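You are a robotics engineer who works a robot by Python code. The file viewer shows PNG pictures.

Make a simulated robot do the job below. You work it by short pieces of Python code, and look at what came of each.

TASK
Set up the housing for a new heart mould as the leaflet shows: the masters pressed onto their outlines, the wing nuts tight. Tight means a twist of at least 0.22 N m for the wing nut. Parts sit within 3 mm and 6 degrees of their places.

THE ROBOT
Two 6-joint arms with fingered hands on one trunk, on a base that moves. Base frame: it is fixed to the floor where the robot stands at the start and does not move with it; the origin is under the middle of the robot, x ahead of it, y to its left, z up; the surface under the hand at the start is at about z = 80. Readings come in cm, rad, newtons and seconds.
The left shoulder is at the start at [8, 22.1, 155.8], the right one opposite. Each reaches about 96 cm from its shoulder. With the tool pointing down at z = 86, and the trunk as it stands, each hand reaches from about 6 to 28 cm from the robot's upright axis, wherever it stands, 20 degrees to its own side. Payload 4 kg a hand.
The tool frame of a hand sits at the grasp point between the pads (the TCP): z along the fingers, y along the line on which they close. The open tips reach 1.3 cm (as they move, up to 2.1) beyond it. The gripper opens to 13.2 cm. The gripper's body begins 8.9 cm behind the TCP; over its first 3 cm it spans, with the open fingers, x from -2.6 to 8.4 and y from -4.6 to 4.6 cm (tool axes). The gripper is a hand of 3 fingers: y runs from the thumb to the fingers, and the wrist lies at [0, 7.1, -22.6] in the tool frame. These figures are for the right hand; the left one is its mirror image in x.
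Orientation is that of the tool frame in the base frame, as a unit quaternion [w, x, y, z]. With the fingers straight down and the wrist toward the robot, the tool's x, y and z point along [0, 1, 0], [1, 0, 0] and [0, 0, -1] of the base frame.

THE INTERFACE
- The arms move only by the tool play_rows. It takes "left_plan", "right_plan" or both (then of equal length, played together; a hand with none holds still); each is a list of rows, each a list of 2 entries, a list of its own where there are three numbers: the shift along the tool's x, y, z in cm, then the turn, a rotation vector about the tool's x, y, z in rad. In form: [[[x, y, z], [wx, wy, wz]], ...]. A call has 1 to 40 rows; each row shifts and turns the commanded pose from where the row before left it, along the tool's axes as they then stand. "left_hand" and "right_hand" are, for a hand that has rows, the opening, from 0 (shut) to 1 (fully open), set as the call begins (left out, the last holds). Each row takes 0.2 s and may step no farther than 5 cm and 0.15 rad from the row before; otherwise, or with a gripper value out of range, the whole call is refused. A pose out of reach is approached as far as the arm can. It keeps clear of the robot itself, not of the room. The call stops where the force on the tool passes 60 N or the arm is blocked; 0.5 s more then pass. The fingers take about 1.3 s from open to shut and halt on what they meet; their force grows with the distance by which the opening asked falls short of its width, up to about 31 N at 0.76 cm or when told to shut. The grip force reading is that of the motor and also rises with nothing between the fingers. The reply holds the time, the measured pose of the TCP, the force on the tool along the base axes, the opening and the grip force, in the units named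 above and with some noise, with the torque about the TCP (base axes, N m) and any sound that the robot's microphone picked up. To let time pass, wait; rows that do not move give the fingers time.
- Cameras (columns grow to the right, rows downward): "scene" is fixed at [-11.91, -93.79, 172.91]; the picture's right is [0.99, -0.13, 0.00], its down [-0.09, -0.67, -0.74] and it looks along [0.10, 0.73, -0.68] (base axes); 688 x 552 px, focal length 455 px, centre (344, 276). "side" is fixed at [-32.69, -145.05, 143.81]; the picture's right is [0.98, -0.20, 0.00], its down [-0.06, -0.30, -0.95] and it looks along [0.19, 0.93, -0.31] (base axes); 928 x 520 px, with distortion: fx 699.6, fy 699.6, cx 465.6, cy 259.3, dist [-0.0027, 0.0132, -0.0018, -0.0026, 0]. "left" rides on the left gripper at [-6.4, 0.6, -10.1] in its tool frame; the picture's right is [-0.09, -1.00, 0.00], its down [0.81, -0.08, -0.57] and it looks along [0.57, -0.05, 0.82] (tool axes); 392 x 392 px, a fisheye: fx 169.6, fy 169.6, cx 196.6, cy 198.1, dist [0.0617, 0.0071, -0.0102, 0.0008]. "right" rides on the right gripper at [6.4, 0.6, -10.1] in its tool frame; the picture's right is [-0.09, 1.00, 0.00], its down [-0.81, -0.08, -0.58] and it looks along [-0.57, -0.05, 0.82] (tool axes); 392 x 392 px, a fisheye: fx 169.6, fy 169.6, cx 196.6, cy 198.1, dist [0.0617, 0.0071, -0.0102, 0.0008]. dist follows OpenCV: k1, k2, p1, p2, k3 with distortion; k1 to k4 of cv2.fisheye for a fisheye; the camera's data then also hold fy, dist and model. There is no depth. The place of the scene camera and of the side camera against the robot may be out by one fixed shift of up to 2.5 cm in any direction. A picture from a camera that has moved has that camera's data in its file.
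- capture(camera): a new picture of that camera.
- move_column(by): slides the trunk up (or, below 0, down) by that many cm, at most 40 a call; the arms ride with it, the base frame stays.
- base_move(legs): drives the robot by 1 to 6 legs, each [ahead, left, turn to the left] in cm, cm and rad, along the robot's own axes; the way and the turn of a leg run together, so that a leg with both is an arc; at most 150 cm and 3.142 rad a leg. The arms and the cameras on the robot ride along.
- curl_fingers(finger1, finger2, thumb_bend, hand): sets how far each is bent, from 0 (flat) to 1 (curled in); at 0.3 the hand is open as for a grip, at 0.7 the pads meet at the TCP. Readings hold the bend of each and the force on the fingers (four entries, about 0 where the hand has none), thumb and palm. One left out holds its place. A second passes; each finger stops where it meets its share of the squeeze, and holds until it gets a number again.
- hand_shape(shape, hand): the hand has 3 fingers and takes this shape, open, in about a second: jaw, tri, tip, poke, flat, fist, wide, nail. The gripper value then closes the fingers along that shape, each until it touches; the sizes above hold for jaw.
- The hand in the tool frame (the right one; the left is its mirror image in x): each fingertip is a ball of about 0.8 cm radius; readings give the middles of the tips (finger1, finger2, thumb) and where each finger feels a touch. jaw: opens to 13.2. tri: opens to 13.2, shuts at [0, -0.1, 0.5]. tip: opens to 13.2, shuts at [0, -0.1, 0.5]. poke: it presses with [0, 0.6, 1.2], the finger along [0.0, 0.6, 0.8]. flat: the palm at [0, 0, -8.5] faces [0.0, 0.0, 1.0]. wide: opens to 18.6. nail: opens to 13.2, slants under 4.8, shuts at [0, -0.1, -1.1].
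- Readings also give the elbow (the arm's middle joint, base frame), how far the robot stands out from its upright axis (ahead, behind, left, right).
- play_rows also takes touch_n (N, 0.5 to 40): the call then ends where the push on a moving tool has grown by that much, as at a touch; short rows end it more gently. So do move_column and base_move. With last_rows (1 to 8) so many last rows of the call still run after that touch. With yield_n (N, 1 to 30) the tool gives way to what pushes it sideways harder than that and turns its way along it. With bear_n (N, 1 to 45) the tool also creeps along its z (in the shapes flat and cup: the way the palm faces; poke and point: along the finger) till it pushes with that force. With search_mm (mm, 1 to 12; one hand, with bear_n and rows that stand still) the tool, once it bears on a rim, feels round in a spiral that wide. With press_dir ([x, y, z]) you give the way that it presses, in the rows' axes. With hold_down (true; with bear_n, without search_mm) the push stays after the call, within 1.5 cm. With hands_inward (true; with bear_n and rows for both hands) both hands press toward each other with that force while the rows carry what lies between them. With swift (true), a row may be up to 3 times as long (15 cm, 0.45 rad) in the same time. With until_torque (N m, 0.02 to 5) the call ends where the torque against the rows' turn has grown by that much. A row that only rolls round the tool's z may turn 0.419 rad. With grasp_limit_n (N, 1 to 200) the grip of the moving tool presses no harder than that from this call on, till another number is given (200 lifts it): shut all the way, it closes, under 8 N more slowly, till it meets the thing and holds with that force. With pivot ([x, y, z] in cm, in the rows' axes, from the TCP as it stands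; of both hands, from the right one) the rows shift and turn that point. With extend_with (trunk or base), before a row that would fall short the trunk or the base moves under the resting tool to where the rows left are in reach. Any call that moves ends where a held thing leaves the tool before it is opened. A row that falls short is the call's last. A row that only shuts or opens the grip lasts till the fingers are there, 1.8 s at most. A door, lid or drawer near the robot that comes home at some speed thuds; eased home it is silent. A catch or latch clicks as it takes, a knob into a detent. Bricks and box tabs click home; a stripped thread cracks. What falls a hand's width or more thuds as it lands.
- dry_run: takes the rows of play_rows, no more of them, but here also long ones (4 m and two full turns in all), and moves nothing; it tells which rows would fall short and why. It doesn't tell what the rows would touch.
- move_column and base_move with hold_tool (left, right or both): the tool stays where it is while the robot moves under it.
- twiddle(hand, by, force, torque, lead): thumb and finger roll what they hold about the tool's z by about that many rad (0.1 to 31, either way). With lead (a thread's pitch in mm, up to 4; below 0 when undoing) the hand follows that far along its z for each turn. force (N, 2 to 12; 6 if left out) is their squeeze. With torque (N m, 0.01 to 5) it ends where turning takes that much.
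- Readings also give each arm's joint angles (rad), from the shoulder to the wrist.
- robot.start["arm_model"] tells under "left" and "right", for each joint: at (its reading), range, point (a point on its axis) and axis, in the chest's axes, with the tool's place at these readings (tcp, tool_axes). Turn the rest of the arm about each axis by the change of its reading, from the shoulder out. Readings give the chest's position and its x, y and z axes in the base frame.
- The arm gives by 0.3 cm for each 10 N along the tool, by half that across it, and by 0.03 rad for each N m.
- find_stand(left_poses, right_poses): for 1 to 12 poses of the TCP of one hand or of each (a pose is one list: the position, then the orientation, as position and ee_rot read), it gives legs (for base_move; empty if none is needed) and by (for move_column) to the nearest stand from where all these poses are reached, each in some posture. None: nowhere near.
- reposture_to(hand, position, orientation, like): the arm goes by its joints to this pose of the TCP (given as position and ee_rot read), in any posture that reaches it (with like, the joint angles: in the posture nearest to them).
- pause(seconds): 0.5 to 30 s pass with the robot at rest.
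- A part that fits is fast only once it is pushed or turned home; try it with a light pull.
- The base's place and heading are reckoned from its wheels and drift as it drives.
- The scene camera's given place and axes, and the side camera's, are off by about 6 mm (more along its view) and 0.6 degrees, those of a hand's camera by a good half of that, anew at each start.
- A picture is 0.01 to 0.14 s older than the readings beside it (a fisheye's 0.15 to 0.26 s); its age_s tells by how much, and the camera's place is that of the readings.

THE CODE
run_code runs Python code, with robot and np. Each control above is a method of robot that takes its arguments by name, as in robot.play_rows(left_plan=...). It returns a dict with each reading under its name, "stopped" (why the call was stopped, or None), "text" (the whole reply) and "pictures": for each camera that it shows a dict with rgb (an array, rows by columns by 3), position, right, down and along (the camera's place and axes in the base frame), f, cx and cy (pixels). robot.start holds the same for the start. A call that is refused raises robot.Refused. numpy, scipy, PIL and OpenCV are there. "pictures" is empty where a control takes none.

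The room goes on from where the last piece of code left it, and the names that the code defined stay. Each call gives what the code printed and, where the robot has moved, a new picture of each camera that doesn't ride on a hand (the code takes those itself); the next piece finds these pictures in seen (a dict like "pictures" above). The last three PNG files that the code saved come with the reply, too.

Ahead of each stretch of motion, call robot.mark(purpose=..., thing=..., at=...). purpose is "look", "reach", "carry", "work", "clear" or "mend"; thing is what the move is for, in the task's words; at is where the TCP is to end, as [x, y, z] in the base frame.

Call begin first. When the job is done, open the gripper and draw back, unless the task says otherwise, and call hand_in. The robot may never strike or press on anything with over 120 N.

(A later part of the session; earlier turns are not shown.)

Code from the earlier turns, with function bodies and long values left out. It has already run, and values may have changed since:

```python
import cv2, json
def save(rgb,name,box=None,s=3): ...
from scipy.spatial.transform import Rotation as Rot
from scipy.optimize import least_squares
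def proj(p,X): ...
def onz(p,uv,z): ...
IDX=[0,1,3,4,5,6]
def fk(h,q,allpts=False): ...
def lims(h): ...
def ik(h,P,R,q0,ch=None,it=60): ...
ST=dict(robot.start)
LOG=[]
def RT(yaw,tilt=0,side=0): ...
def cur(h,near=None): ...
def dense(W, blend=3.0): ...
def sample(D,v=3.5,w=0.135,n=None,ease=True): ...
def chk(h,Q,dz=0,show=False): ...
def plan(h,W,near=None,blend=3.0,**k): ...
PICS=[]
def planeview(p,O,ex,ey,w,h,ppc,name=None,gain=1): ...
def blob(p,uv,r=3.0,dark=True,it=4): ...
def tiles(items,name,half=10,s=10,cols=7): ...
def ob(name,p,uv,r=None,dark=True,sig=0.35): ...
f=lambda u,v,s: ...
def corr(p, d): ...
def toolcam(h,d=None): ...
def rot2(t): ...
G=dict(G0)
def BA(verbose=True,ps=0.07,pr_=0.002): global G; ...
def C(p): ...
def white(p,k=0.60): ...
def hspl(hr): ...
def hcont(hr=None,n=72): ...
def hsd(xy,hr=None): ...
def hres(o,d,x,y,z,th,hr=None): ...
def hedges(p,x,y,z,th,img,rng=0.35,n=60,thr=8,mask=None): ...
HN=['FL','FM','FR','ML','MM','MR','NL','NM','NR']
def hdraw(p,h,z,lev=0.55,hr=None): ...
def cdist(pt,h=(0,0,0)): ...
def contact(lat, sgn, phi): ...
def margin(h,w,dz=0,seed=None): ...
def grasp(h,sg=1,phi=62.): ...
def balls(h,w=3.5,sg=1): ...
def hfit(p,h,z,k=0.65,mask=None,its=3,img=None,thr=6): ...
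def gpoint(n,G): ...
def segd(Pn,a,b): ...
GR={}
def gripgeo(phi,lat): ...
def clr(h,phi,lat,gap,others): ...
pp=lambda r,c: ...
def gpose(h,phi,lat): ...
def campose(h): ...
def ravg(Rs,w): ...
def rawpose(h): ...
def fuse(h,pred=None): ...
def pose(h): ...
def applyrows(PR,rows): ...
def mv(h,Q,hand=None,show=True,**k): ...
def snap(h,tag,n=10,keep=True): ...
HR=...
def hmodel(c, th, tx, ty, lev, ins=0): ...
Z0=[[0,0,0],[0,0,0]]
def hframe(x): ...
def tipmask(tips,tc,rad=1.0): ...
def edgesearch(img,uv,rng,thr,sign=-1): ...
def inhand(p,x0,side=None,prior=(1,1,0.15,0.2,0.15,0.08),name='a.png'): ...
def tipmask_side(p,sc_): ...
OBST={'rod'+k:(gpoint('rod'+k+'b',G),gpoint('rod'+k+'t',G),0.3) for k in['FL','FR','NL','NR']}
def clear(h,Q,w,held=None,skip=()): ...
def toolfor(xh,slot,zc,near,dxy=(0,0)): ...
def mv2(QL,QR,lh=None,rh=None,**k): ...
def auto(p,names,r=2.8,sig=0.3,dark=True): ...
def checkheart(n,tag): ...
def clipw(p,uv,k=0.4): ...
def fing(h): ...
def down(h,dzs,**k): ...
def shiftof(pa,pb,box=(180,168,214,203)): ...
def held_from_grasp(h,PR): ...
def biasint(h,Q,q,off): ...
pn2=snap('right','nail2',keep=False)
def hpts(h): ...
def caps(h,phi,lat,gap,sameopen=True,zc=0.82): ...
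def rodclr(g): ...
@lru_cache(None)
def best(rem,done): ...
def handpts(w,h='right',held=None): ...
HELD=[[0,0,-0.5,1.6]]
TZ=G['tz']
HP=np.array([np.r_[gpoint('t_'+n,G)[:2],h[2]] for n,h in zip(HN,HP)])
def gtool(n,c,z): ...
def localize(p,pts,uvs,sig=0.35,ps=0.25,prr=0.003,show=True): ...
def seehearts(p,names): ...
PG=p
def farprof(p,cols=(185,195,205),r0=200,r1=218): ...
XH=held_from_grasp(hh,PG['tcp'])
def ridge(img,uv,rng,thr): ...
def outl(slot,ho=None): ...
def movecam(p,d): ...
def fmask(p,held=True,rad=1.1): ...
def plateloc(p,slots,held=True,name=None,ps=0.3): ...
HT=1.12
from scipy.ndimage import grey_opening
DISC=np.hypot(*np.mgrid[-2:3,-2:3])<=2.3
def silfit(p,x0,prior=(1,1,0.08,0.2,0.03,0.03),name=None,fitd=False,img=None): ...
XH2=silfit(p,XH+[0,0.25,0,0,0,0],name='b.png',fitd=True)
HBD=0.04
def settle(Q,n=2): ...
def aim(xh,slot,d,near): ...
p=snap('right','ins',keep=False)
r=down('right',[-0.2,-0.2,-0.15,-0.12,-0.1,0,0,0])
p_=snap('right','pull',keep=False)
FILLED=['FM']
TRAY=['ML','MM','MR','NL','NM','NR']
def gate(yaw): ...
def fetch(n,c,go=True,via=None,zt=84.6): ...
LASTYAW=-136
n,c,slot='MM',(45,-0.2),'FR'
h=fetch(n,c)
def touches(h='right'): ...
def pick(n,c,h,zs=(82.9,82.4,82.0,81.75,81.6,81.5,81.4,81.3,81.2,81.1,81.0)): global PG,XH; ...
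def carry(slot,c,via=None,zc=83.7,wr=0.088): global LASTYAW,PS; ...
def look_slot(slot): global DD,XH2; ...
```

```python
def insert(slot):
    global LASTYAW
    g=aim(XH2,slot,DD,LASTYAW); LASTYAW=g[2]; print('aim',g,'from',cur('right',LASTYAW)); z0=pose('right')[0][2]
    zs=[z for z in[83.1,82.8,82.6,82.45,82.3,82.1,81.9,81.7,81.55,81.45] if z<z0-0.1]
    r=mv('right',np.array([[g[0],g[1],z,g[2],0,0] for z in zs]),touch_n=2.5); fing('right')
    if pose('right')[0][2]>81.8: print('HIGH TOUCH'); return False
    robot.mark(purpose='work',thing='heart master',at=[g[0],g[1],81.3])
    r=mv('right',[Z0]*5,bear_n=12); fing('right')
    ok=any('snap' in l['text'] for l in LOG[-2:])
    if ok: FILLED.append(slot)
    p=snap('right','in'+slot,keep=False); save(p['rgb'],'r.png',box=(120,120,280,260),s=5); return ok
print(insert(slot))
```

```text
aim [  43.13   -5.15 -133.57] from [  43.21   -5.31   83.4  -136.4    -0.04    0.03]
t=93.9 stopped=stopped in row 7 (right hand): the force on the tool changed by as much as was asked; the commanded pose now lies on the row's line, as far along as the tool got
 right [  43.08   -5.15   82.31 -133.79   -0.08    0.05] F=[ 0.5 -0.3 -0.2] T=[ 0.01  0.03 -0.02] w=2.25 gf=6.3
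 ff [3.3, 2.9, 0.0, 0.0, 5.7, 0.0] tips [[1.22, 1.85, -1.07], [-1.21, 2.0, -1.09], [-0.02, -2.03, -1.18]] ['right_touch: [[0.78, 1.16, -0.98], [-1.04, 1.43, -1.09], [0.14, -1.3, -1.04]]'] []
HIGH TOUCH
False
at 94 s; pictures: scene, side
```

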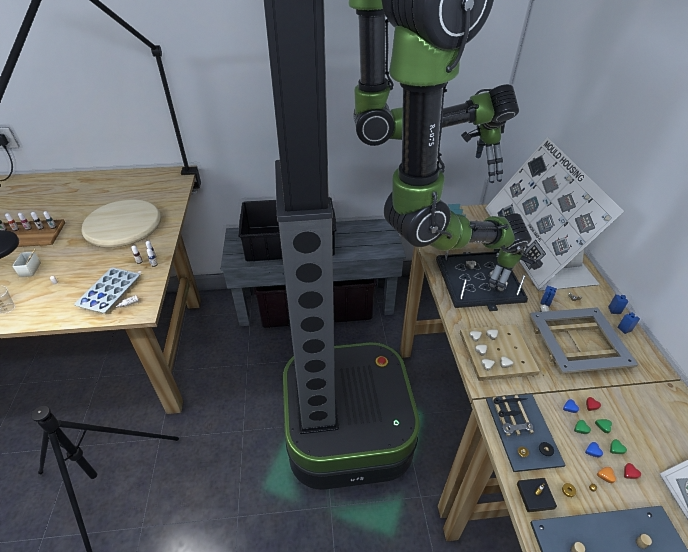

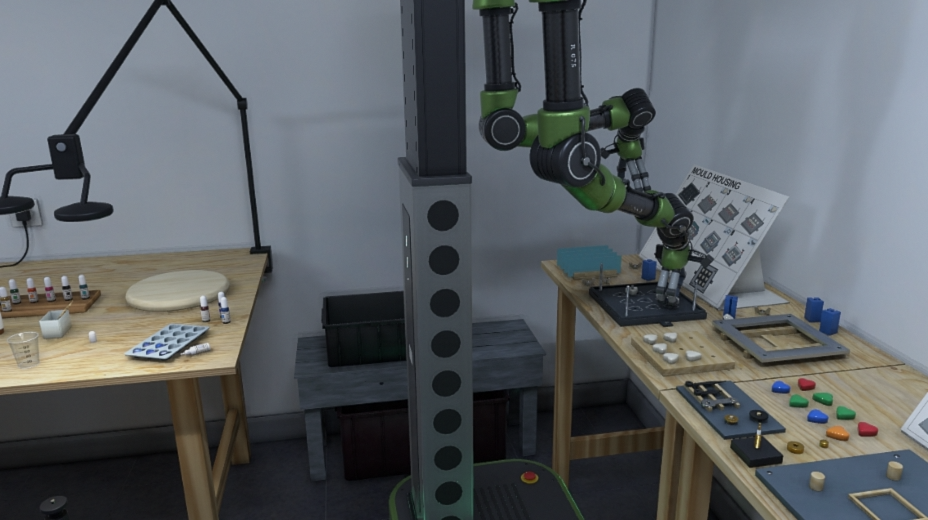

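```python
PS=snap('right','rim',keep=False); look_slot(slot); print('aim',aim(XH2,slot,DD,LASTYAW),cur('right',LASTYAW))
```

```text
hand offset [-0.03 -0.09  0.02] [-0.    0.11 -0.2 ] {'FL': 43, 'FR': 6, 'ML': 48, 'MM': 71, 'MR': 19, 'NL': 50, 'NM': 72, 'NR': 30} med 0.1
in hand [-0.01  0.21 -1.14] [-48.44   0.23  -0.27] d 0.04 peg tip [-0.02  0.2   0.78] [20, 24] 0.43
aim [  43.16   -5.1  -132.75] [  43.08   -5.15   82.31 -133.79   -0.08    0.05]
at 94 s; pictures: a.png, b.png
```

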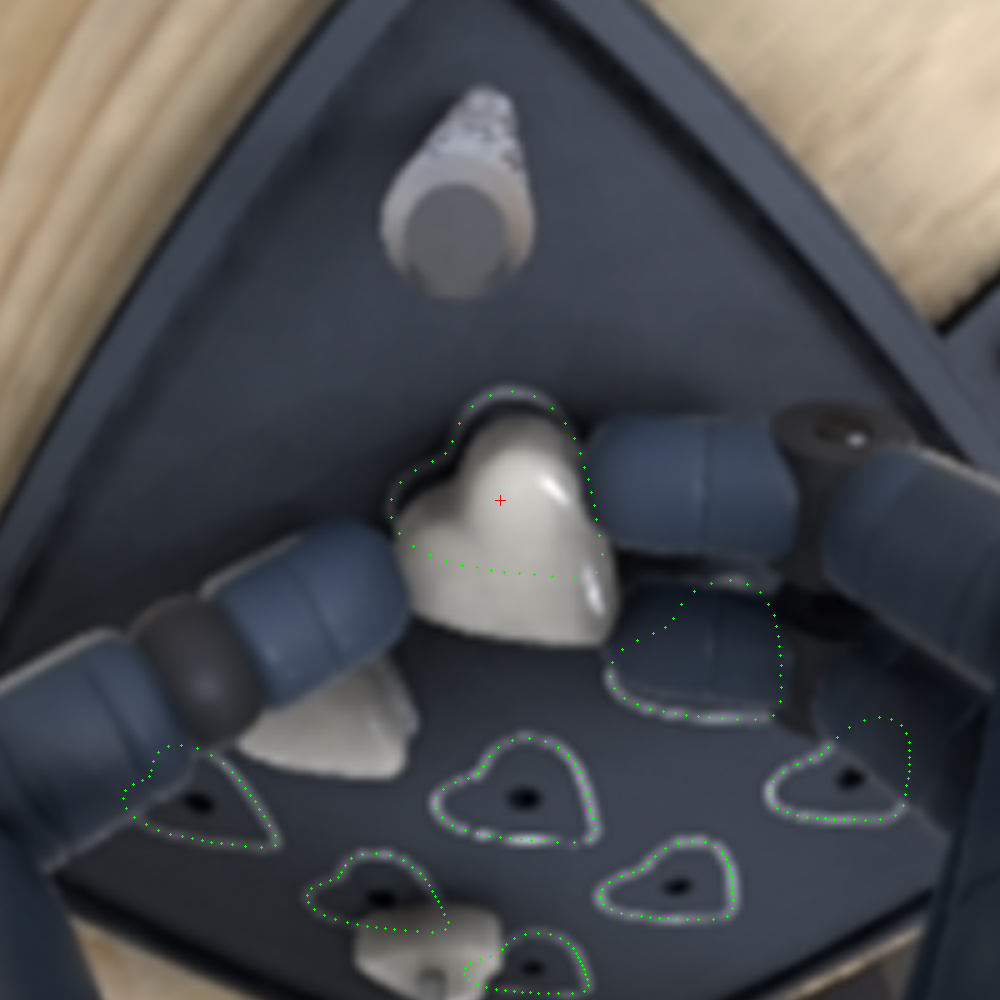

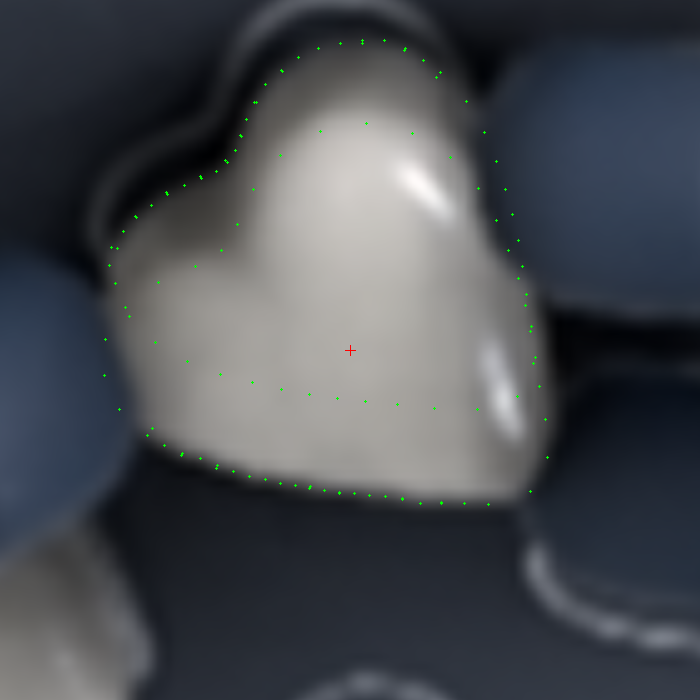

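```python
def insert(slot,over=1.0):
    global LASTYAW
    g=aim(XH2,slot,DD,LASTYAW); LASTYAW=g[2]; w0=cur('right',LASTYAW); print('aim',g,'from',w0); z0=w0[2]
    g[:2]=w0[:2]+(g[:2]-w0[:2])*over
    zs=[z for z in[83.1,82.8,82.6,82.45,82.3,82.15,82.0,81.8,81.6,81.45] if z<z0-0.1]
    if z0<82.6: zs=[z0+0.03,z0]+zs
    r=mv('right',np.array([[g[0],g[1],z,g[2],0,0] for z in zs]),touch_n=2.5); fing('right')
    if pose('right')[0][2]>81.8: print('HIGH TOUCH'); return False
    return press(slot)
def press(slot):
    robot.mark(purpose='work',thing='heart master',at=np.r_[pose('right')[0][:2],81.3].tolist())
    r=mv('right',[Z0]*5,bear_n=12); fing('right')
    ok=any('snap' in l['text'] for l in LOG[-2:])
    if ok: FILLED.append(slot)
    p=snap('right','in'+slot,keep=False); save(p['rgb'],'r.png',box=(120,120,280,260),s=5); return ok
print(insert(slot,1.15))
```

```text
aim [  43.16   -5.1  -132.75] from [  43.08   -5.15   82.31 -133.79   -0.08    0.05]
t=95.5 stopped=stopped in row 5 (right hand): the force on the tool changed by as much as was asked; the commanded pose now lies on the row's line, as far along as the tool got
 right [  43.26   -5.1    82.28 -132.85    0.04    0.06] F=[-0.3  0.2  0.3] T=[ 0.01  0.03 -0.07] w=2.26 gf=5.9
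 ff [3.3, 2.9, 0.1, 0.0, 5.6, 0.0] tips [[1.22, 1.85, -1.07], [-1.21, 2.0, -1.09], [-0.02, -2.03, -1.18]] ['right_touch: [[0.79, 1.16, -0.87], [-1.01, 1.45, -1.1], [0.03, -1.25, -0.96]]'] []
HIGH TOUCH
False
at 95 s; pictures: scene, side
```

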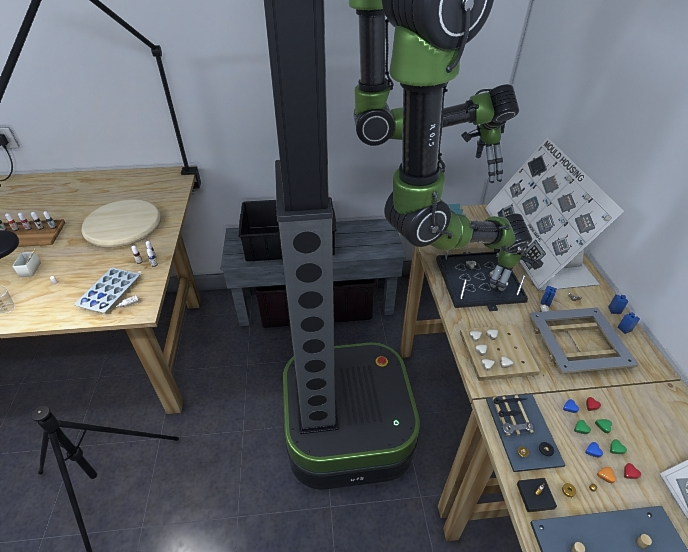

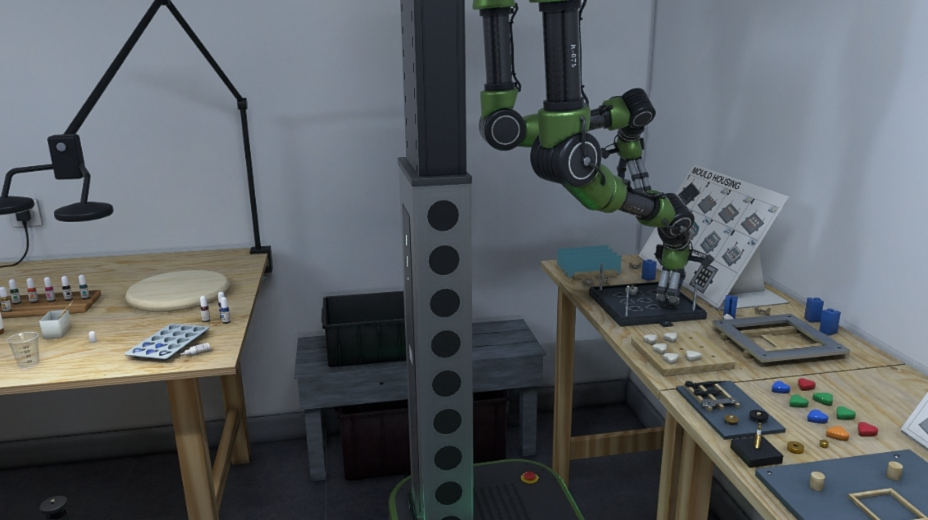

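```python
def pegerr(p,slot,x0,slots,name=None):
    d=plateloc(p,slots); x=silfit(p,x0,name=name); c,M=hframe(x); P_,R_=p['tcp']; R2=Rot.from_rotvec(d[3:]).as_matrix()@R_
    tip=P_+d[:3]+R2@(c-M[:,2]*(HT+0.4)); e=gpoint('h_'+slot,G)-tip; print('   hole - peg: tool',(R_.T@e)[:2],'base',e[:2],'base level',(P_+d[:3]+R2@(c-M[:,2]*HT))[2]); return e
print(p['tag'],p_['tag'])
x1=np.array([-0.09,0.17,-1.23,-np.radians(45.5),0,0])
for q in(p,p_): pegerr(q,'FM',x1,['FR','MR','FL','ML','NL','NM','NR'])
pegerr(PS,'FR',XH2,['FR','MR','FL','ML','NL','NM','NR','MM'])
PS=snap('right','rim2',keep=False); pegerr(PS,'FR',XH2,['FR','MR','FL','ML','NL','NM','NR','MM'],'b.png')
```

```text
ins pull
hand offset [-0.07 -0.07  0.01] [ 0.04  0.01 -0.19] {'FR': 72, 'MR': 17, 'FL': 44, 'ML': 50, 'NL': 47, 'NM': 29} med 0.09
in hand [ 0.08  0.14 -1.44] [-45.28  -1.08  -1.96] d 0.05 peg tip [0.02 0.17 0.48] [20, 22] 0.54
   hole - peg: tool [-0.14  0.02] base [-0.11  0.09] base level 81.83165729246937
hand offset [-0.05 -0.08 -0.02] [-0.    0.08 -0.16] {'FR': 72, 'MR': 17, 'FL': 44, 'ML': 48, 'NL': 49, 'NM': 29} med 0.09
in hand [ 0.07  0.13 -1.41] [-45.78  -0.17  -3.09] d 0.06 peg tip [-0.04  0.13  0.51] [21, 23] 0.66
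   hole - peg: tool [-0.08  0.05] base [-0.1   0.03] base level 81.81133225391494
hand offset [-0.03 -0.09  0.02] [-0.    0.11 -0.2 ] {'FR': 6, 'MR': 19, 'FL': 43, 'ML': 48, 'NL': 50, 'NM': 72, 'NR': 31, 'MM': 71} med 0.1
in hand [-0.03  0.21 -1.1 ] [-48.65   0.59  -0.73] d 0.04 peg tip [-0.05  0.19  0.82] [21, 24] 0.41
   hole - peg: tool [ 0.06 -0.09] base [0.1  0.02] base level 82.30250642554094
hand offset [-0.13 -0.15  0.04] [ 0.02  0.11 -0.07] {'FR': 1, 'MR': 22, 'FL': 42, 'ML': 49, 'NL': 50, 'NM': 71, 'NR': 33, 'MM': 72} med 0.11
in hand [-0.01  0.21 -1.12] [-48.84   0.63  -0.69] d 0.04 peg tip [-0.04  0.19  0.8 ] [20, 24] 0.31
   hole - peg: tool [-0.02 -0.05] base [0.02 0.05] base level 82.3197130368473
at 95 s; pictures: b.png
```

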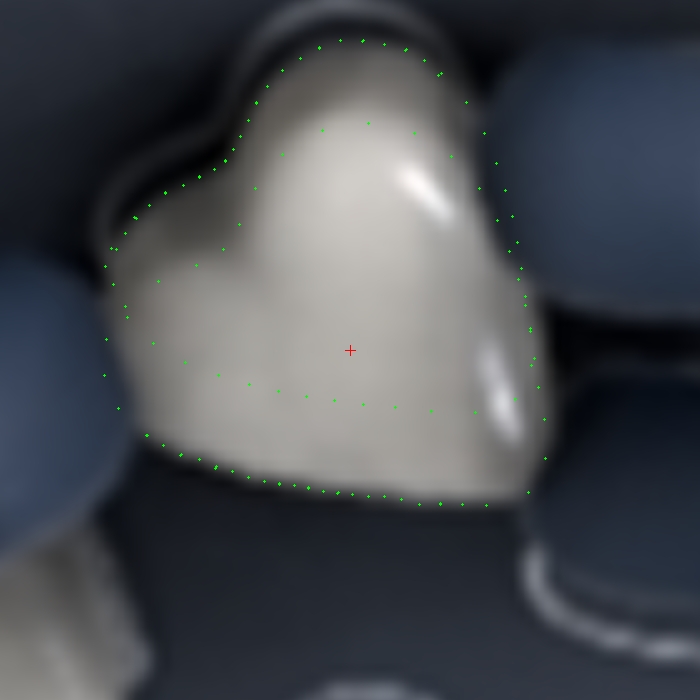

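```python
def nudge(h,dx,dy,zs,touch=2.5):
    rows=[[[dx*0.6,dy*0.6,-0.03],[0,0,0]],[[dx*0.4,dy*0.4,0.03],[0,0,0]]]+[[[0,0,z],[0,0,0]] for z in zs]
    return mv(h,rows,touch_n=touch)
r=nudge('right',-0.11,-0.08,[0.1,0.12,0.15,0.15,0.15,0.15]); fing('right')
if pose('right')[0][2]<81.8: print(press(slot))
```

```text
t=97.5 stopped=None
 right [  43.15   -5.     81.48 -132.85    0.05    0.06] F=[-1.7 -1.2  1.8] T=[ 0.   -0.02  0.02] w=2.24 gf=6.0
 ff [3.8, 3.0, 0.0, 0.0, 5.6, 0.1] tips [[1.22, 1.85, -1.07], [-1.21, 2.0, -1.09], [-0.02, -2.03, -1.18]] ['right_touch: [[0.79, 1.22, -0.77], [-0.99, 1.34, -1.14], [0.1, -1.24, -0.95]]'] []
t=98.7 stopped=None
 right [  43.19   -5.     81.34 -132.82   -0.23    0.05] F=[-3.1  0.2 11.5] T=[ 0.04 -0.05  0.02] w=2.38 gf=6.2
 ff [5.1, 4.8, 0.1, 0.1, 11.7, 0.1] tips [[1.24, 1.93, -1.12], [-1.23, 2.11, -1.1], [0.01, -1.95, -1.4]] ['right_touch: [[0.8, 1.25, -0.68], [-0.97, 1.57, -0.97], [0.03, -1.46, -0.66]]'] ['heard: snap']
True
at 99 s; pictures: scene, side, r.png
```

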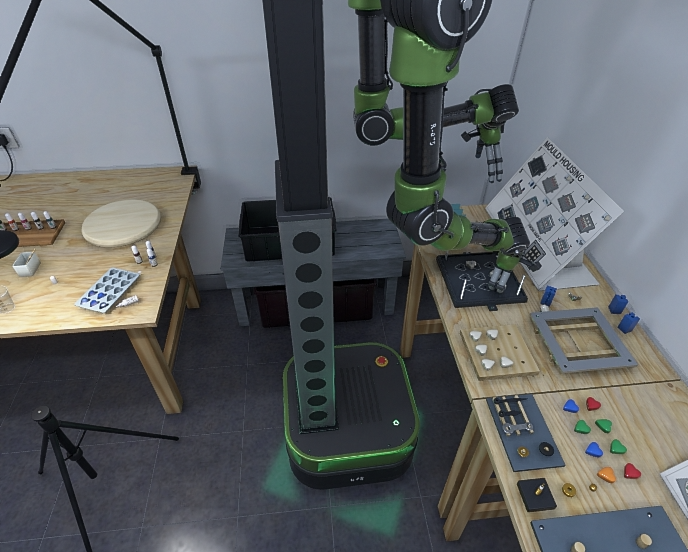

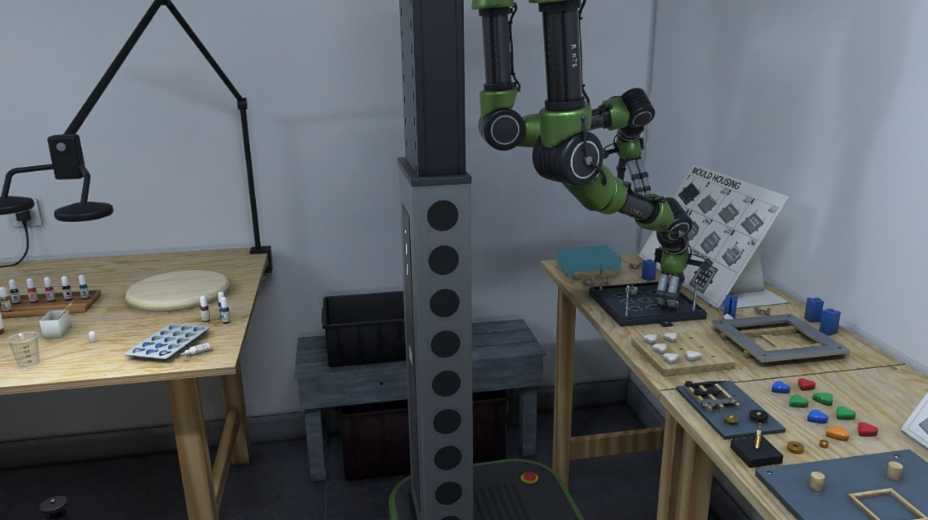

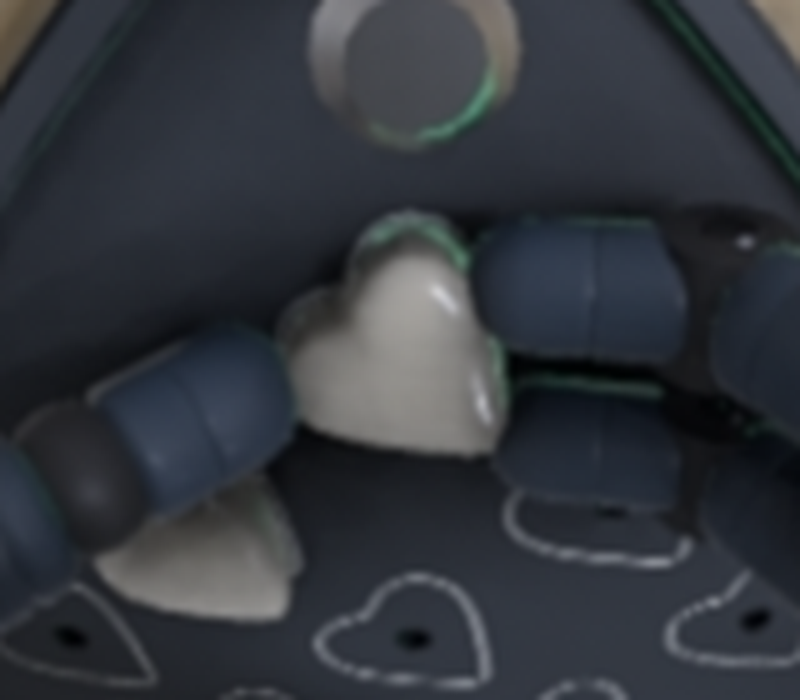

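```python
HC=hcont(HR+0.04,360)
def contact(lat,sgn,phi):
    y=np.array([np.cos(phi),np.sin(phi)]); x=np.array([-y[1],y[0]])
    u=HC@x-lat; v=sgn*(HC@y); ok=np.abs(u)<0.8
    if not ok.any(): return 0.,90.
    s=np.where(ok,v+np.sqrt(np.clip(0.64-u*u,0,None)),-9); k=s.argmax(); return s[k],np.degrees(np.arcsin(-u[k]/0.8))
def fsph(phi,lat,gap,zc,up,shape):
    g=np.array([contact(lat,-1,np.radians(phi)),contact(lat+1.2,1,np.radians(phi)),contact(lat-1.2,1,np.radians(phi))])
    a=np.radians(phi); y=np.array([np.cos(a),np.sin(a),0]); x=np.array([-y[1],y[0],0]); z=np.array([0,0,up]); out=[]; sf=[g[1,0],g[2,0]]
    if gap>0: sf=[max(sf)]*2
    V=[(1.7,1.6),(2.05,.85),(2.05,.85)] if shape=='nail' else [(1.6,1.9)]*3
    for (l,s,sg),v in zip([(lat,g[0,0],-1),(lat+1.2,sf[0],1),(lat-1.2,sf[1],1)],V):
        c=np.array([0,0,zc])+l*x+sg*(s+gap-0.07)*y
        for t in(0,.25,.5,1): out.append(np.r_[c+t*(sg*v[0]*y+v[1]*z),0.8+0.1*t])
        for dx in(-0.3,0.3): out.append(np.r_[c-0.8*z+dx*x,0.25])
    return np.array(out),g
res=[]
for pr_ in[(-35,.2),(-40,.2),(-45,.2),(-50,.2),(-55,.15),(-40,0),(-45,0),(-45,0.35)]:
    Rs=[fsph(*pr_,gp,0.95,1,'nail')[0] for gp in(0,0.35)]
    for phi in range(-180,180,5):
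        for lat in np.arange(-0.6,0.61,0.1):
            A,g=fsph(phi,lat,0,0.2,-1,'jaw')
            if np.abs(g[0,1])>22 or np.abs(g[1:,1]).max()>42 or abs(g[1,0]-g[2,0])>0.6: continue
            A2=fsph(phi,lat,0.3,0.2,-1,'jaw')[0]
            dd=lambda A,B:(np.linalg.norm(A[:,None,:3]-B[None,:,:3],axis=2)-A[:,None,3]-B[None,:,3]).min()
            res.append((min(dd(A,Rs[0]),dd(A,Rs[1]),dd(A2,Rs[0])),pr_,phi,round(lat,1),g[:,0].round(2).tolist(),g[:,1].round().tolist()))
res.sort(key=lambda t:-t[0])
for x in res[:25]: print(round(x[0],2),*x[1:])
```

```text
0.23 (-45, 0.35) -145 -0.1 [2.05, 2.1, 1.52] [-19.0, 35.0, -19.0]
0.13 (-45, 0.35) -145 -0.0 [2.08, 2.02, 1.55] [-19.0, 38.0, -15.0]
0.11 (-40, 0) 60 0.2 [2.39, 1.73, 1.87] [2.0, 26.0, -7.0]
0.1 (-40, 0.2) -145 -0.0 [2.08, 2.02, 1.55] [-19.0, 38.0, -15.0]
0.1 (-40, 0) 55 0.3 [2.38, 1.63, 1.95] [10.0, 29.0, -2.0]
0.1 (-45, 0.2) -145 -0.1 [2.05, 2.1, 1.52] [-19.0, 35.0, -19.0]
0.09 (-45, 0) 50 0.3 [2.36, 1.58, 2.03] [12.0, 28.0, -1.0]
0.08 (-40, 0) 50 0.5 [2.3, 1.45, 2.02] [21.0, 36.0, 3.0]
0.08 (-45, 0) 55 0.2 [2.39, 1.68, 1.95] [4.0, 25.0, -5.0]
0.07 (-45, 0) 55 0.1 [2.4, 1.73, 1.94] [1.0, 23.0, -7.0]
0.07 (-40, 0) 60 0.1 [2.39, 1.78, 1.86] [-1.0, 22.0, -7.0]
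0.06 (-55, 0.15) -160 -0.0 [2.32, 2.08, 1.75] [-20.0, 30.0, -14.0]
0.06 (-40, 0) 65 0.1 [2.37, 1.83, 1.79] [-5.0, 21.0, -9.0]
0.05 (-40, 0) 55 0.4 [2.36, 1.57, 1.96] [13.0, 31.0, -1.0]
0.05 (-40, 0) 50 0.4 [2.34, 1.52, 2.03] [17.0, 33.0, 2.0]
0.04 (-45, 0) 60 0.1 [2.39, 1.78, 1.86] [-1.0, 22.0, -7.0]
0.02 (-45, 0) 60 -0.0 [2.38, 1.82, 1.85] [-6.0, 18.0, -10.0]
0.02 (-40, 0) 55 0.2 [2.39, 1.68, 1.95] [4.0, 25.0, -5.0]
0.02 (-45, 0) 50 0.2 [2.38, 1.63, 2.02] [8.0, 26.0, -3.0]
0.02 (-40, 0) 60 0.3 [2.38, 1.68, 1.88] [6.0, 28.0, -6.0]
0.02 (-45, 0) 50 0.4 [2.34, 1.52, 2.03] [17.0, 33.0, 2.0]
0.02 (-40, 0.2) -145 -0.1 [2.05, 2.1, 1.52] [-19.0, 35.0, -19.0]
0.02 (-45, 0.2) -150 0.1 [2.19, 1.98, 1.64] [-21.0, 40.0, -11.0]
-0.0 (-45, 0) 55 -0.0 [2.39, 1.77, 1.92] [-2.0, 21.0, -10.0]
-0.0 (-45, 0.2) -145 -0.0 [2.08, 2.02, 1.55] [-19.0, 38.0, -15.0]
at 99 s; pictures: none, as the robot has not moved
```

```python
def basefit(views,x0,name,prior=(2,2,0.3,0.5,0.2,0.2)):
    # upside-down master: x=[base centre xyz, tip heading, tilt x, tilt y]
    def M(x): return Rot.from_rotvec([x[4],x[5],0]).as_matrix()@Rot.from_rotvec([0,0,x[3]]).as_matrix()
    def L(x,lev=0,ins=-HBD): return np.c_[hcont(HR-ins),np.full(72,lev)]@M(x).T+x[:3]
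    x=np.array(x0,float)
    for it in range(4):
        E=[]
        for p,cam,peg in views:
            a=np.asarray(p['rgb']); img=grey_opening(a[...,0],footprint=DISC); A=proj(cam,L(x)); B=proj(cam,L(x,-0.7,0))
            E.append([e for e in edgesearch(img,A,5 if it<2 else 2,8) if cv2.pointPolygonTest(B.astype(np.float32),tuple(map(float,A[e[0]])),True)<0.3])
        def res(y):
            R=[(y-x0)/prior]
            for (p,cam,peg),es in zip(views,E):
                uv=proj(cam,L(y)); R.append([(uv[i]-e)@n/0.8 for i,e,n in es])
                if peg is not None: R.append((proj(cam,y[:3]+M(y)[:,2]*0.72)-peg)/0.3)
            return np.concatenate(R)
        s=least_squares(res,x,loss='soft_l1'); x=s.x
    tiles([(p,proj(cam,x[:3]),p['tag'],proj(cam,L(x))[::2],proj(cam,x[:3]+M(x)[:,2]*np.array([[0],[0.72]]))) for p,cam,peg in views],name,half=22,s=10,cols=len(views))
    print(x[:3],np.degrees(x[3:]),[len(e) for e in E]); return x
pFM=[q for q in PICS if q['tag']=='slotFM'][0]; pFR=[q for q in PICS if q['tag']=='slotFR'][0]
cams=[movecam(q,plateloc(q,sl,held=hd)) for q,sl,hd in[(pn2,['NM','NR','MM','MR','FM','FR','FL'],False),(pFM,['FR','MR','FL'],True),(pFR,['FL','MM','NM','NR'],True)]]
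x0=np.r_[onz(cams[0],[229,114],83.1),np.radians(24),0,0]; print(x0)
XF=basefit([(pn2,cams[0],np.array([230,113.4])),(pFM,cams[1],None),(pFR,cams[2],None)],x0,'a.png')
```

```text
hand offset [-0.06 -0.07 -0.05] [ 0.03 -0.01 -0.14] {'NM': 72, 'NR': 72, 'MM': 72, 'MR': 72, 'FM': 72, 'FR': 72, 'FL': 64} med 0.07
hand offset [ 0.06 -0.01 -0.02] [ 0.04 -0.03 -0.1 ] {'FR': 72, 'MR': 32, 'FL': 15} med 0.1
hand offset [-0.01 -0.   -0.08] [-0.01  0.05 -0.02] {'FL': 44, 'MM': 70, 'NM': 72, 'NR': 18} med 0.11
[37.33  3.72 83.1   0.42  0.    0.  ]
[37.25  3.67 83.05] [22.57  6.17  1.11] [71, 49, 50]
at 99 s; pictures: a.png
```

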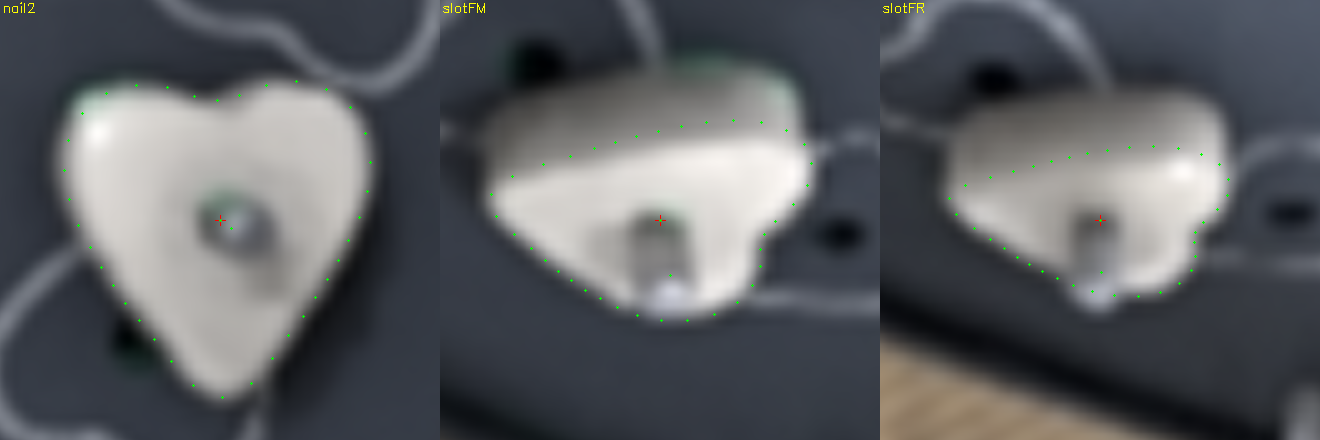

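```python
def armoff(h):
    q=np.array(ST[h+'_joint angles'])[IDX]; return pose(h)[0]-fk(h,q)[0]
def ikpath(h,w,seed):
    q=np.array(ST[h+'_joint angles'])[IDX]; c=cur(h,seed); off=armoff(h); w=np.r_[w,np.zeros(6-len(w))]
    for s in np.linspace(0,1,16)[1:]:
        m=c+(w-c)*s; q,ok=ik(h,m[:3],RT(*m[3:]),q,off)
    return q
def toolinH(phi,zs):
    y=np.array([np.cos(np.radians(phi)),np.sin(np.radians(phi)),0]); z=np.array([0,0,zs]); return np.array([np.cross(y,z),y,z]).T
def sclear(h,P_,R_,w,skip=()):
    H=handpts(w,h); X=H[:,:3]@R_.T+P_; out=9
    for n,(a,b,r) in OBST.items():
        if n in skip: continue
        t=np.clip((X-a)@(b-a)/((b-a)@(b-a)),0,1); out=min(out,(np.linalg.norm(X-a-t[:,None]*(b-a),axis=1)-H[:,3]-r).min())
    inl=(X[:,1]>-8.5-H[:,3])&(X[:,1]<34.5+H[:,3])&(X[:,2]<107+H[:,3])
    if inl.any(): out=min(out,((X-[53.2,0,80.4])@[-0.866,0,0.5]-H[:,3])[inl].min())
    return min(out,(X[:,2]-H[:,3]).min()-86)
offs={h:armoff(h) for h in('left','right')}
qL0=np.array(ST['left_joint angles'])[IDX]
out=[]
for var,(pL,pR,yawR,slotL,yawL) in enumerate([(-42,57,-34,'FL',136),(42,-57,80,'ML',-140)]):
    qR0=ikpath('right',[37.3,3.7,88,yawR,8],-133); qL1=ikpath('left',np.r_[gpoint('h_'+slotL,G)[:2],88,yawL],-90); print(qR0,qL1)
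    for az in(60,75,90,105,120):
      for el in(0,15,30):
        zH=np.array([np.cos(np.radians(az))*np.cos(np.radians(el)),np.sin(np.radians(az))*np.cos(np.radians(el)),np.sin(np.radians(el))])
        e1=np.cross([0,0,1.],zH); e1/=np.linalg.norm(e1); e2=np.cross(zH,e1)
        for roll in range(0,360,20):
            xH=np.cos(np.radians(roll))*e1+np.sin(np.radians(roll))*e2; MH=np.array([xH,np.cross(zH,xH),zH]).T
            RL,RR=MH@toolinH(pL,-1),MH@toolinH(pR,1)
            for pos in([38.5,-0.7,97],[38.5,-0.7,103]):
                cl=min(sclear('left',np.array(pos),RL,3.5),sclear('right',np.array(pos),RR,3.5))
                if cl<1.5: continue
                sol={}
                for h,R_,qs in(('right',RR,qR0),('left',RL,qL0)):
                    q,ok=ik(h,pos,R_,qs,offs[h],it=40); q[5]=(q[5]+np.pi)%(2*np.pi)-np.pi; L=lims(h); m=min(np.minimum(q-L[:,0],L[:,1]-q).min(),-q[4]-0.1)
                    if not ok or m<0.15: break
                    sol[h]=(q,m)
                if len(sol)==2:
                    cost=np.abs(sol['right'][0]-qR0).max()+0.5*np.abs(sol['left'][0]-qL0).max()+np.abs(sol['left'][0]-qL1).max()+(pos[2]-97)*0.1
                    out.append((cost,var,az,el,roll,pos,cl,sol))
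out.sort(key=lambda t:t[0])
for var in(0,1):
    for o in [o for o in out if o[1]==var][:8]: print(round(o[0],2),o[1:6],round(o[6],1),o[7]['right'][0],round(o[7]['right'][1],2),o[7]['left'][0],round(o[7]['left'][1],2))
```

```text
[-0.63  0.1   1.29  0.52 -1.59  1.18] [-0.42 -0.1   1.48  0.33 -0.75  2.63]
[-0.78  0.15  1.21 -0.32 -1.83 -0.63] [-0.73 -0.07  1.45 -0.71 -1.34 -1.56]
5.79 (0, 60, 0, 60, [38.5, -0.7, 97]) 2.7 [-0.02 -0.29  1.42  1.05 -1.19 -1.26] 0.82 [ 0.    0.17  0.78  1.49 -1.34  2.8 ] 0.2
5.93 (0, 120, 0, 260, [38.5, -0.7, 103]) 6.2 [ 0.02  0.27  0.59  1.93 -1.85  1.87] 0.16 [-0.02 -0.16  1.15  1.9  -1.82  0.01] 0.19
5.98 (0, 60, 0, 40, [38.5, -0.7, 97]) 1.6 [-0.08 -0.35  1.49  1.01 -0.93 -1.47] 0.8 [ 0.01  0.27  0.54  1.7  -1.47  2.35] 0.51
6.33 (0, 75, 0, 40, [38.5, -0.7, 97]) 2.2 [ 0.02 -0.22  1.39  0.95 -1.22 -1.65] 0.79 [ 0.03  0.03  0.87  1.85 -1.27  2.4 ] 0.6
6.38 (0, 90, 0, 60, [38.5, -0.7, 97]) 2.7 [ 0.03  0.01  1.13  0.86 -1.62 -1.55] 0.38 [-0.01 -0.18  1.19  1.78 -0.89  2.82] 0.18
6.47 (0, 75, 15, 40, [38.5, -0.7, 97]) 2.0 [ 0.06 -0.12  1.08  1.27 -1.24 -1.97] 0.77 [ 0.   -0.1   1.23  1.59 -1.09  2.54] 0.46
6.53 (0, 60, 0, 40, [38.5, -0.7, 103]) 6.0 [-0.08 -0.42  1.73  0.91 -1.02 -1.3 ] 0.73 [ 0.01  0.08  1.04  1.66 -1.43  2.65] 0.35
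6.57 (0, 75, 0, 20, [38.5, -0.7, 97]) 2.3 [-0.01 -0.28  1.43  1.01 -0.97 -1.94] 0.87 [ 0.02  0.14  0.62  2.01 -1.5   1.97] 0.51
4.6 (1, 90, 0, 100, [38.5, -0.7, 97]) 3.4 [ 0.04 -0.19  1.29  1.33 -0.94 -2.79] 0.21 [-0.01  0.12  0.94  0.92 -1.82 -1.26] 0.19
4.65 (1, 105, 0, 120, [38.5, -0.7, 97]) 3.9 [ 0.03 -0.    1.15  1.02 -1.28 -2.48] 0.53 [ 0.02  0.02  0.98  1.16 -1.81 -0.91] 0.19
4.68 (1, 105, 15, 120, [38.5, -0.7, 97]) 2.7 [ 0.06  0.15  0.73  1.28 -1.35 -2.71] 0.29 [-0.02 -0.08  1.29  1.03 -1.81 -0.59] 0.2
4.97 (1, 120, 0, 140, [38.5, -0.7, 97]) 3.2 [-0.04  0.23  0.88  0.8  -1.54 -2.32] 0.46 [ 0.01 -0.09  1.    1.48 -1.73 -0.63] 0.28
4.99 (1, 120, 0, 160, [38.5, -0.7, 97]) 2.3 [-0.06  0.32  0.74  0.68 -1.68 -2.07] 0.33 [-0.   -0.03  0.84  1.66 -1.84 -0.43] 0.17
5.04 (1, 120, 0, 120, [38.5, -0.7, 97]) 3.9 [-0.01  0.17  0.93  0.96 -1.42 -2.62] 0.38 [ 0.   -0.15  1.16  1.32 -1.59 -0.82] 0.41
5.19 (1, 105, 15, 100, [38.5, -0.7, 103]) 7.1 [ 0.07 -0.03  1.12  1.44 -1.31 -2.81] 0.19 [-0.05 -0.18  1.63  0.9  -1.8  -0.67] 0.21
5.26 (1, 105, 0, 40, [38.5, -0.7, 97]) 2.2 [ 0.07  0.11  0.68  1.95 -1.46  2.09] 0.55 [-0.05 -0.26  1.43  0.99 -0.99 -1.82] 0.89
at 99 s; pictures: none, as the robot has not moved
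```

```python
dd=lambda A,B:(np.linalg.norm(A[:,None,:3]-B[None,:,:3],axis=2)-A[:,None,3]-B[None,:,3]).min()
for pr_ in[(40,0),(42,0),(45,0),(42,0.1),(40,0.1)]:
    for gv in[(-55,-0.2),(-58,-0.2),(-60,-0.2),(-60,-0.1),(-55,-0.3)]:
        A=fsph(*gv,0,0.2,-1,'nail')[0]; print(pr_,gv,[round(float(dd(A,fsph(*pr_,gp,0.95,1,'nail')[0])),2) for gp in(0,0.35)],end=' | ')
    print()
GR.clear()
cF=(59,0.2); hF=np.r_[XF[:2],XF[3]]; g=gpose(hF,*cF); print(g)
w0=cur('right',-133)
Q=plan('right',[np.r_[w0[:2],83.8,w0[3],0,0],[39.5,-2,85.2,-110,0,0],[38.3,0.5,85.2,50,2,0],[g[0],g[1],84.6,g[2],0,0]],near=-133,blend=2.5,v=3.0,w=0.135)
Q=settle(np.vstack([w0,w0+[0,0,0.6,0,0,0],Q[(Q[:,2]>w0[2]+1.0)]]))
ck=chk('right',Q); cl=clear('right',Q,3.8,skip=['fallen2']); print(ck,cl)
if 'bad=[]' in ck and min(cl.values())>0.8:
    robot.mark(purpose='mend',thing='heart master',at=[g[0],g[1],81.7])
    r=mv('right',Q,hand=3.7/13.2); fing('right')
    pu=snap('right','upside'); du=plateloc(pu,['NM','NR','MM','MR','FL','NL'],held=False)
    XF2=basefit([(pu,movecam(pu,du),None),(pn2,cams[0],np.array([230,113.4])),(pFM,cams[1],None)],XF,'a.png'); save(pu['rgb'],'r.png',s=2.5)
```

```text
(40, 0) (-55, -0.2) [0.02, 0.3] | (40, 0) (-58, -0.2) [0.09, 0.32] | (40, 0) (-60, -0.2) [0.11, 0.26] | (40, 0) (-60, -0.1) [0.07, 0.35] | (40, 0) (-55, -0.3) [0.1, 0.31] | 
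(42, 0) (-55, -0.2) [0.07, 0.34] | (42, 0) (-58, -0.2) [0.09, 0.26] | (42, 0) (-60, -0.2) [0.04, 0.2] | (42, 0) (-60, -0.1) [0.12, 0.29] | (42, 0) (-55, -0.3) [0.08, 0.24] | 
(45, 0) (-55, -0.2) [0.08, 0.24] | (45, 0) (-58, -0.2) [0.0, 0.16] | (45, 0) (-60, -0.2) [-0.05, 0.1] | (45, 0) (-60, -0.1) [0.04, 0.2] | (45, 0) (-55, -0.3) [-0.01, 0.14] | 
(42, 0.1) (-55, -0.2) [0.14, 0.41] | (42, 0.1) (-58, -0.2) [0.17, 0.32] | (42, 0.1) (-60, -0.2) [0.12, 0.27] | (42, 0.1) (-60, -0.1) [0.09, 0.36] | (42, 0.1) (-55, -0.3) [0.16, 0.31] | 
(40, 0.1) (-55, -0.2) [0.09, 0.36] | (40, 0.1) (-58, -0.2) [0.16, 0.39] | (40, 0.1) (-60, -0.2) [0.18, 0.33] | (40, 0.1) (-60, -0.1) [0.13, 0.41] | (40, 0.1) (-55, -0.3) [0.16, 0.37] | 
[37.03  3.53 81.57]
n=34 bad=[] margins=[1.05 1.06 0.88 2.14 0.1  0.62] end=[-0.82  0.28  0.92 -0.38 -1.79 -0.57] {'rodFL': 3.7, 'rodFR': 1.3, 'rodNL': 4.0, 'lowz': 81.6}
t=106.7 stopped=None
 right [37.05  3.58 84.1  81.81 -0.3   0.21] F=[-0.1  0.3 -0.1] T=[ 0.02 -0.05  0.  ] w=3.71 gf=0.2
 ff [0.0, 0.0, 0.0, 0.1, 0.0, 0.0] tips [[1.24, 2.6, -1.08], [-1.15, 2.63, -1.1], [0.01, -2.73, -1.19]] [] []
hand offset [-0.05 -0.08 -0.02] [ 0.02  0.04 -0.08] {'NM': 72, 'NR': 72, 'MM': 26, 'MR': 30, 'FL': 72, 'NL': 72} med 0.09
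[37.26  3.67 83.06] [23.15  4.56  0.84] [48, 66, 50]
at 107 s; pictures: scene, side, a.png, r.png
```

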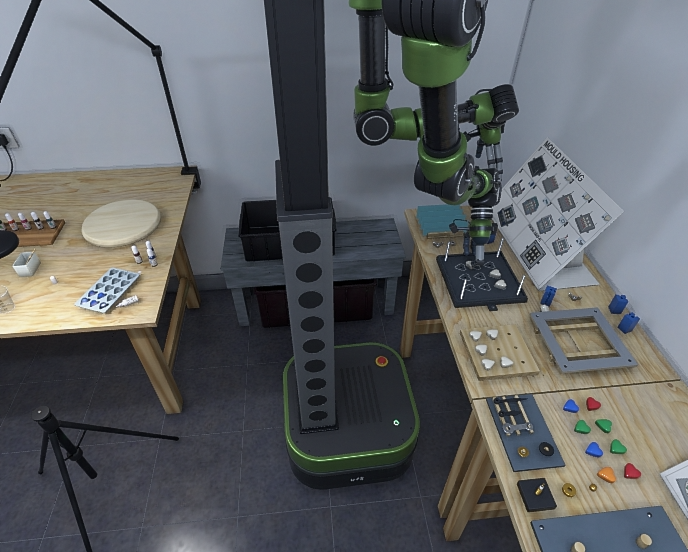

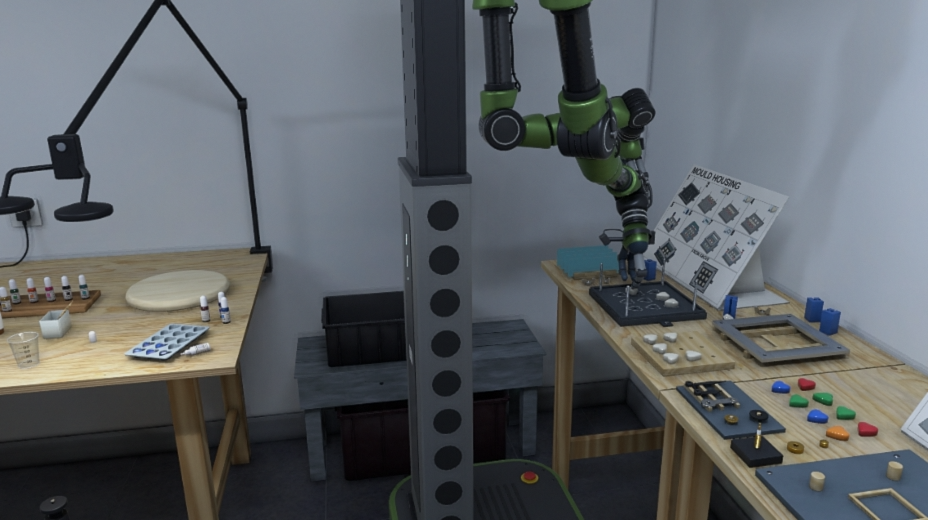

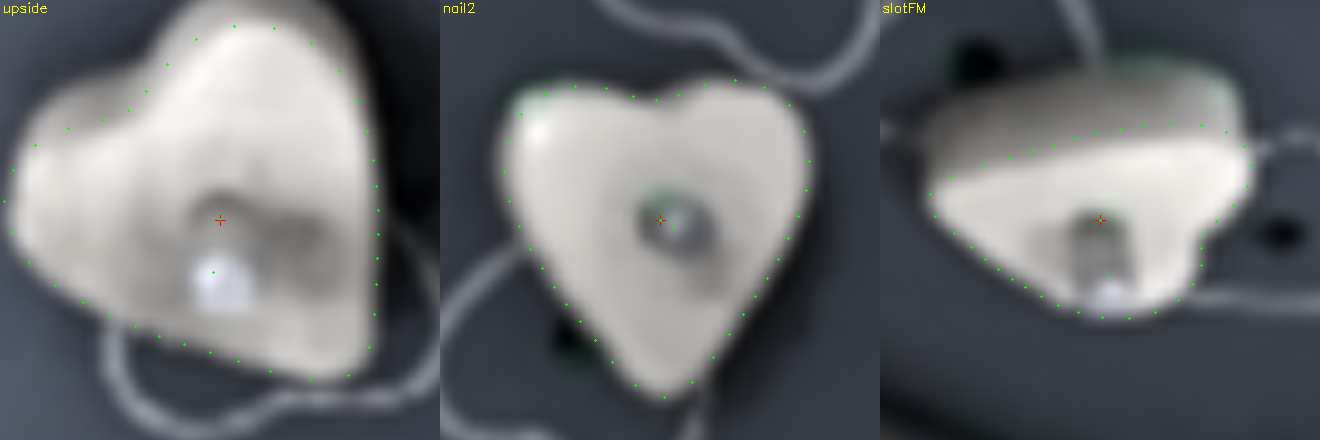

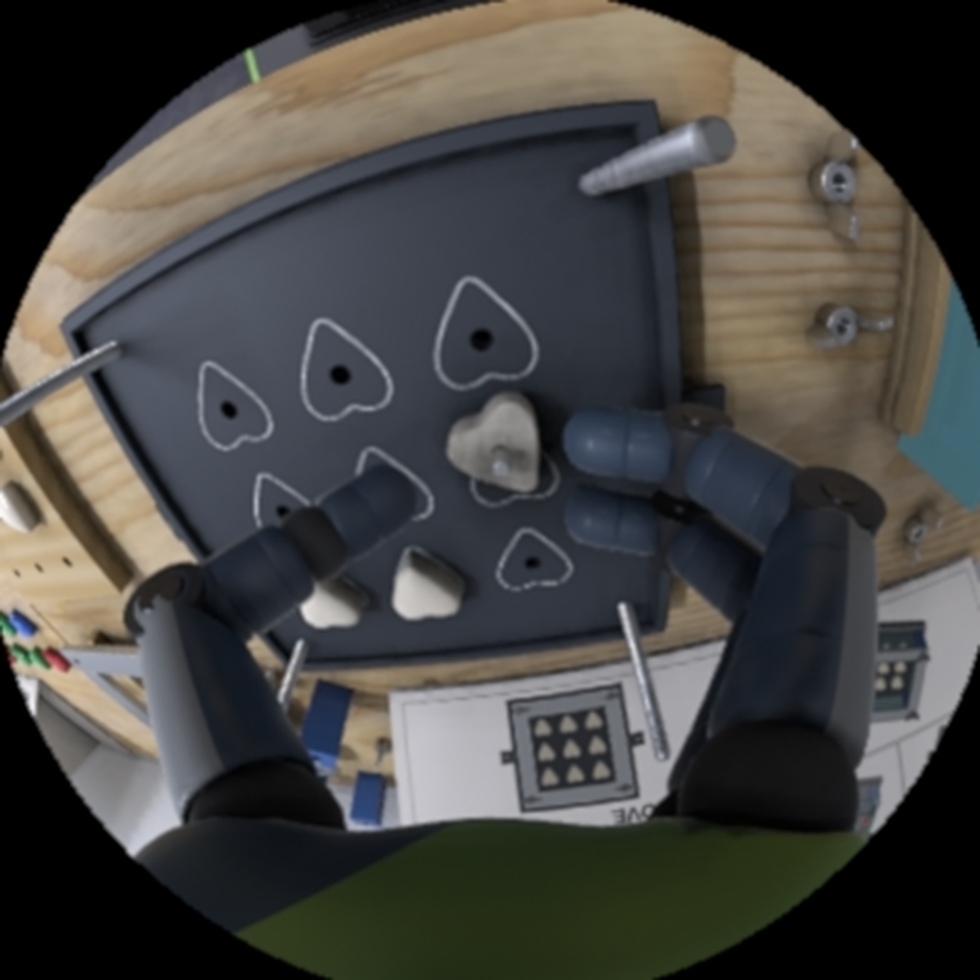

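```python
hF=np.r_[XF2[:2]-du[:2],XF2[3]]; g=gpose(hF,*cF); print(g)
Q=np.array([[g[0],g[1],z,g[2],0,0] for z in[83.5,82.8,82.2,81.85,81.72,81.72]])
r=mv('right',Q,touch_n=2.5); fing('right')
pa=snap('right','u0',keep=False)
if r['stopped'] is None:
    r=mv('right',[Z0]*5,hand=0,grasp_limit_n=6); fing('right'); pb=snap('right','u1',keep=False)
    r=down('right',[-0.4,-0.6,-0.6,-0.3,0,0]); fing('right'); pu2=snap('right','u2',keep=False)
    tiles([(q,[196,190],q['tag']) for q in(pa,pb,pu2)],'b.png',half=36,s=7,cols=3)
```

```text
[37.09  3.6  82.15]
t=108.2 stopped=None
 right [37.07  3.57 81.71 82.19 -0.02 -0.02] F=[0.3 0.6 0.2] T=[0.04 0.01 0.  ] w=3.71 gf=0.0
 ff [0.0, 0.0, 0.1, 0.0, 0.0, 0.0] tips [[1.24, 2.6, -1.08], [-1.15, 2.63, -1.1], [0.01, -2.73, -1.19]] [] []
t=110.2 stopped=None
 right [37.05  3.55 81.71 82.19 -0.07 -0.02] F=[-0.3  0.5 -0.1] T=[ 0.03  0.   -0.01] w=2.08 gf=6.1
 ff [2.2, 3.1, 0.0, 0.1, 5.4, 0.0] tips [[1.2, 1.94, -1.02], [-1.18, 1.86, -0.98], [0.01, -1.86, -1.25]] ['right_touch: [[0.74, 1.19, -1.05], [-1.01, 1.21, -1.14], [0.18, -1.19, -1.2]]'] []
t=111.5 stopped=None
 right [37.04  3.57 83.59 82.19 -0.13  0.02] F=[ 0.1  1.  -0.3] T=[ 0.    0.   -0.02] w=2.08 gf=6.2
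 ff [2.2, 3.0, 0.0, 0.0, 5.3, 0.0] tips [[1.2, 1.94, -1.02], [-1.18, 1.86, -0.98], [0.01, -1.86, -1.25]] ['right_touch: [[0.84, 1.4, -1.12], [-0.92, 1.26, -1.13], [0.05, -1.21, -1.18]]'] []
at 112 s; pictures: scene, side, b.png
```

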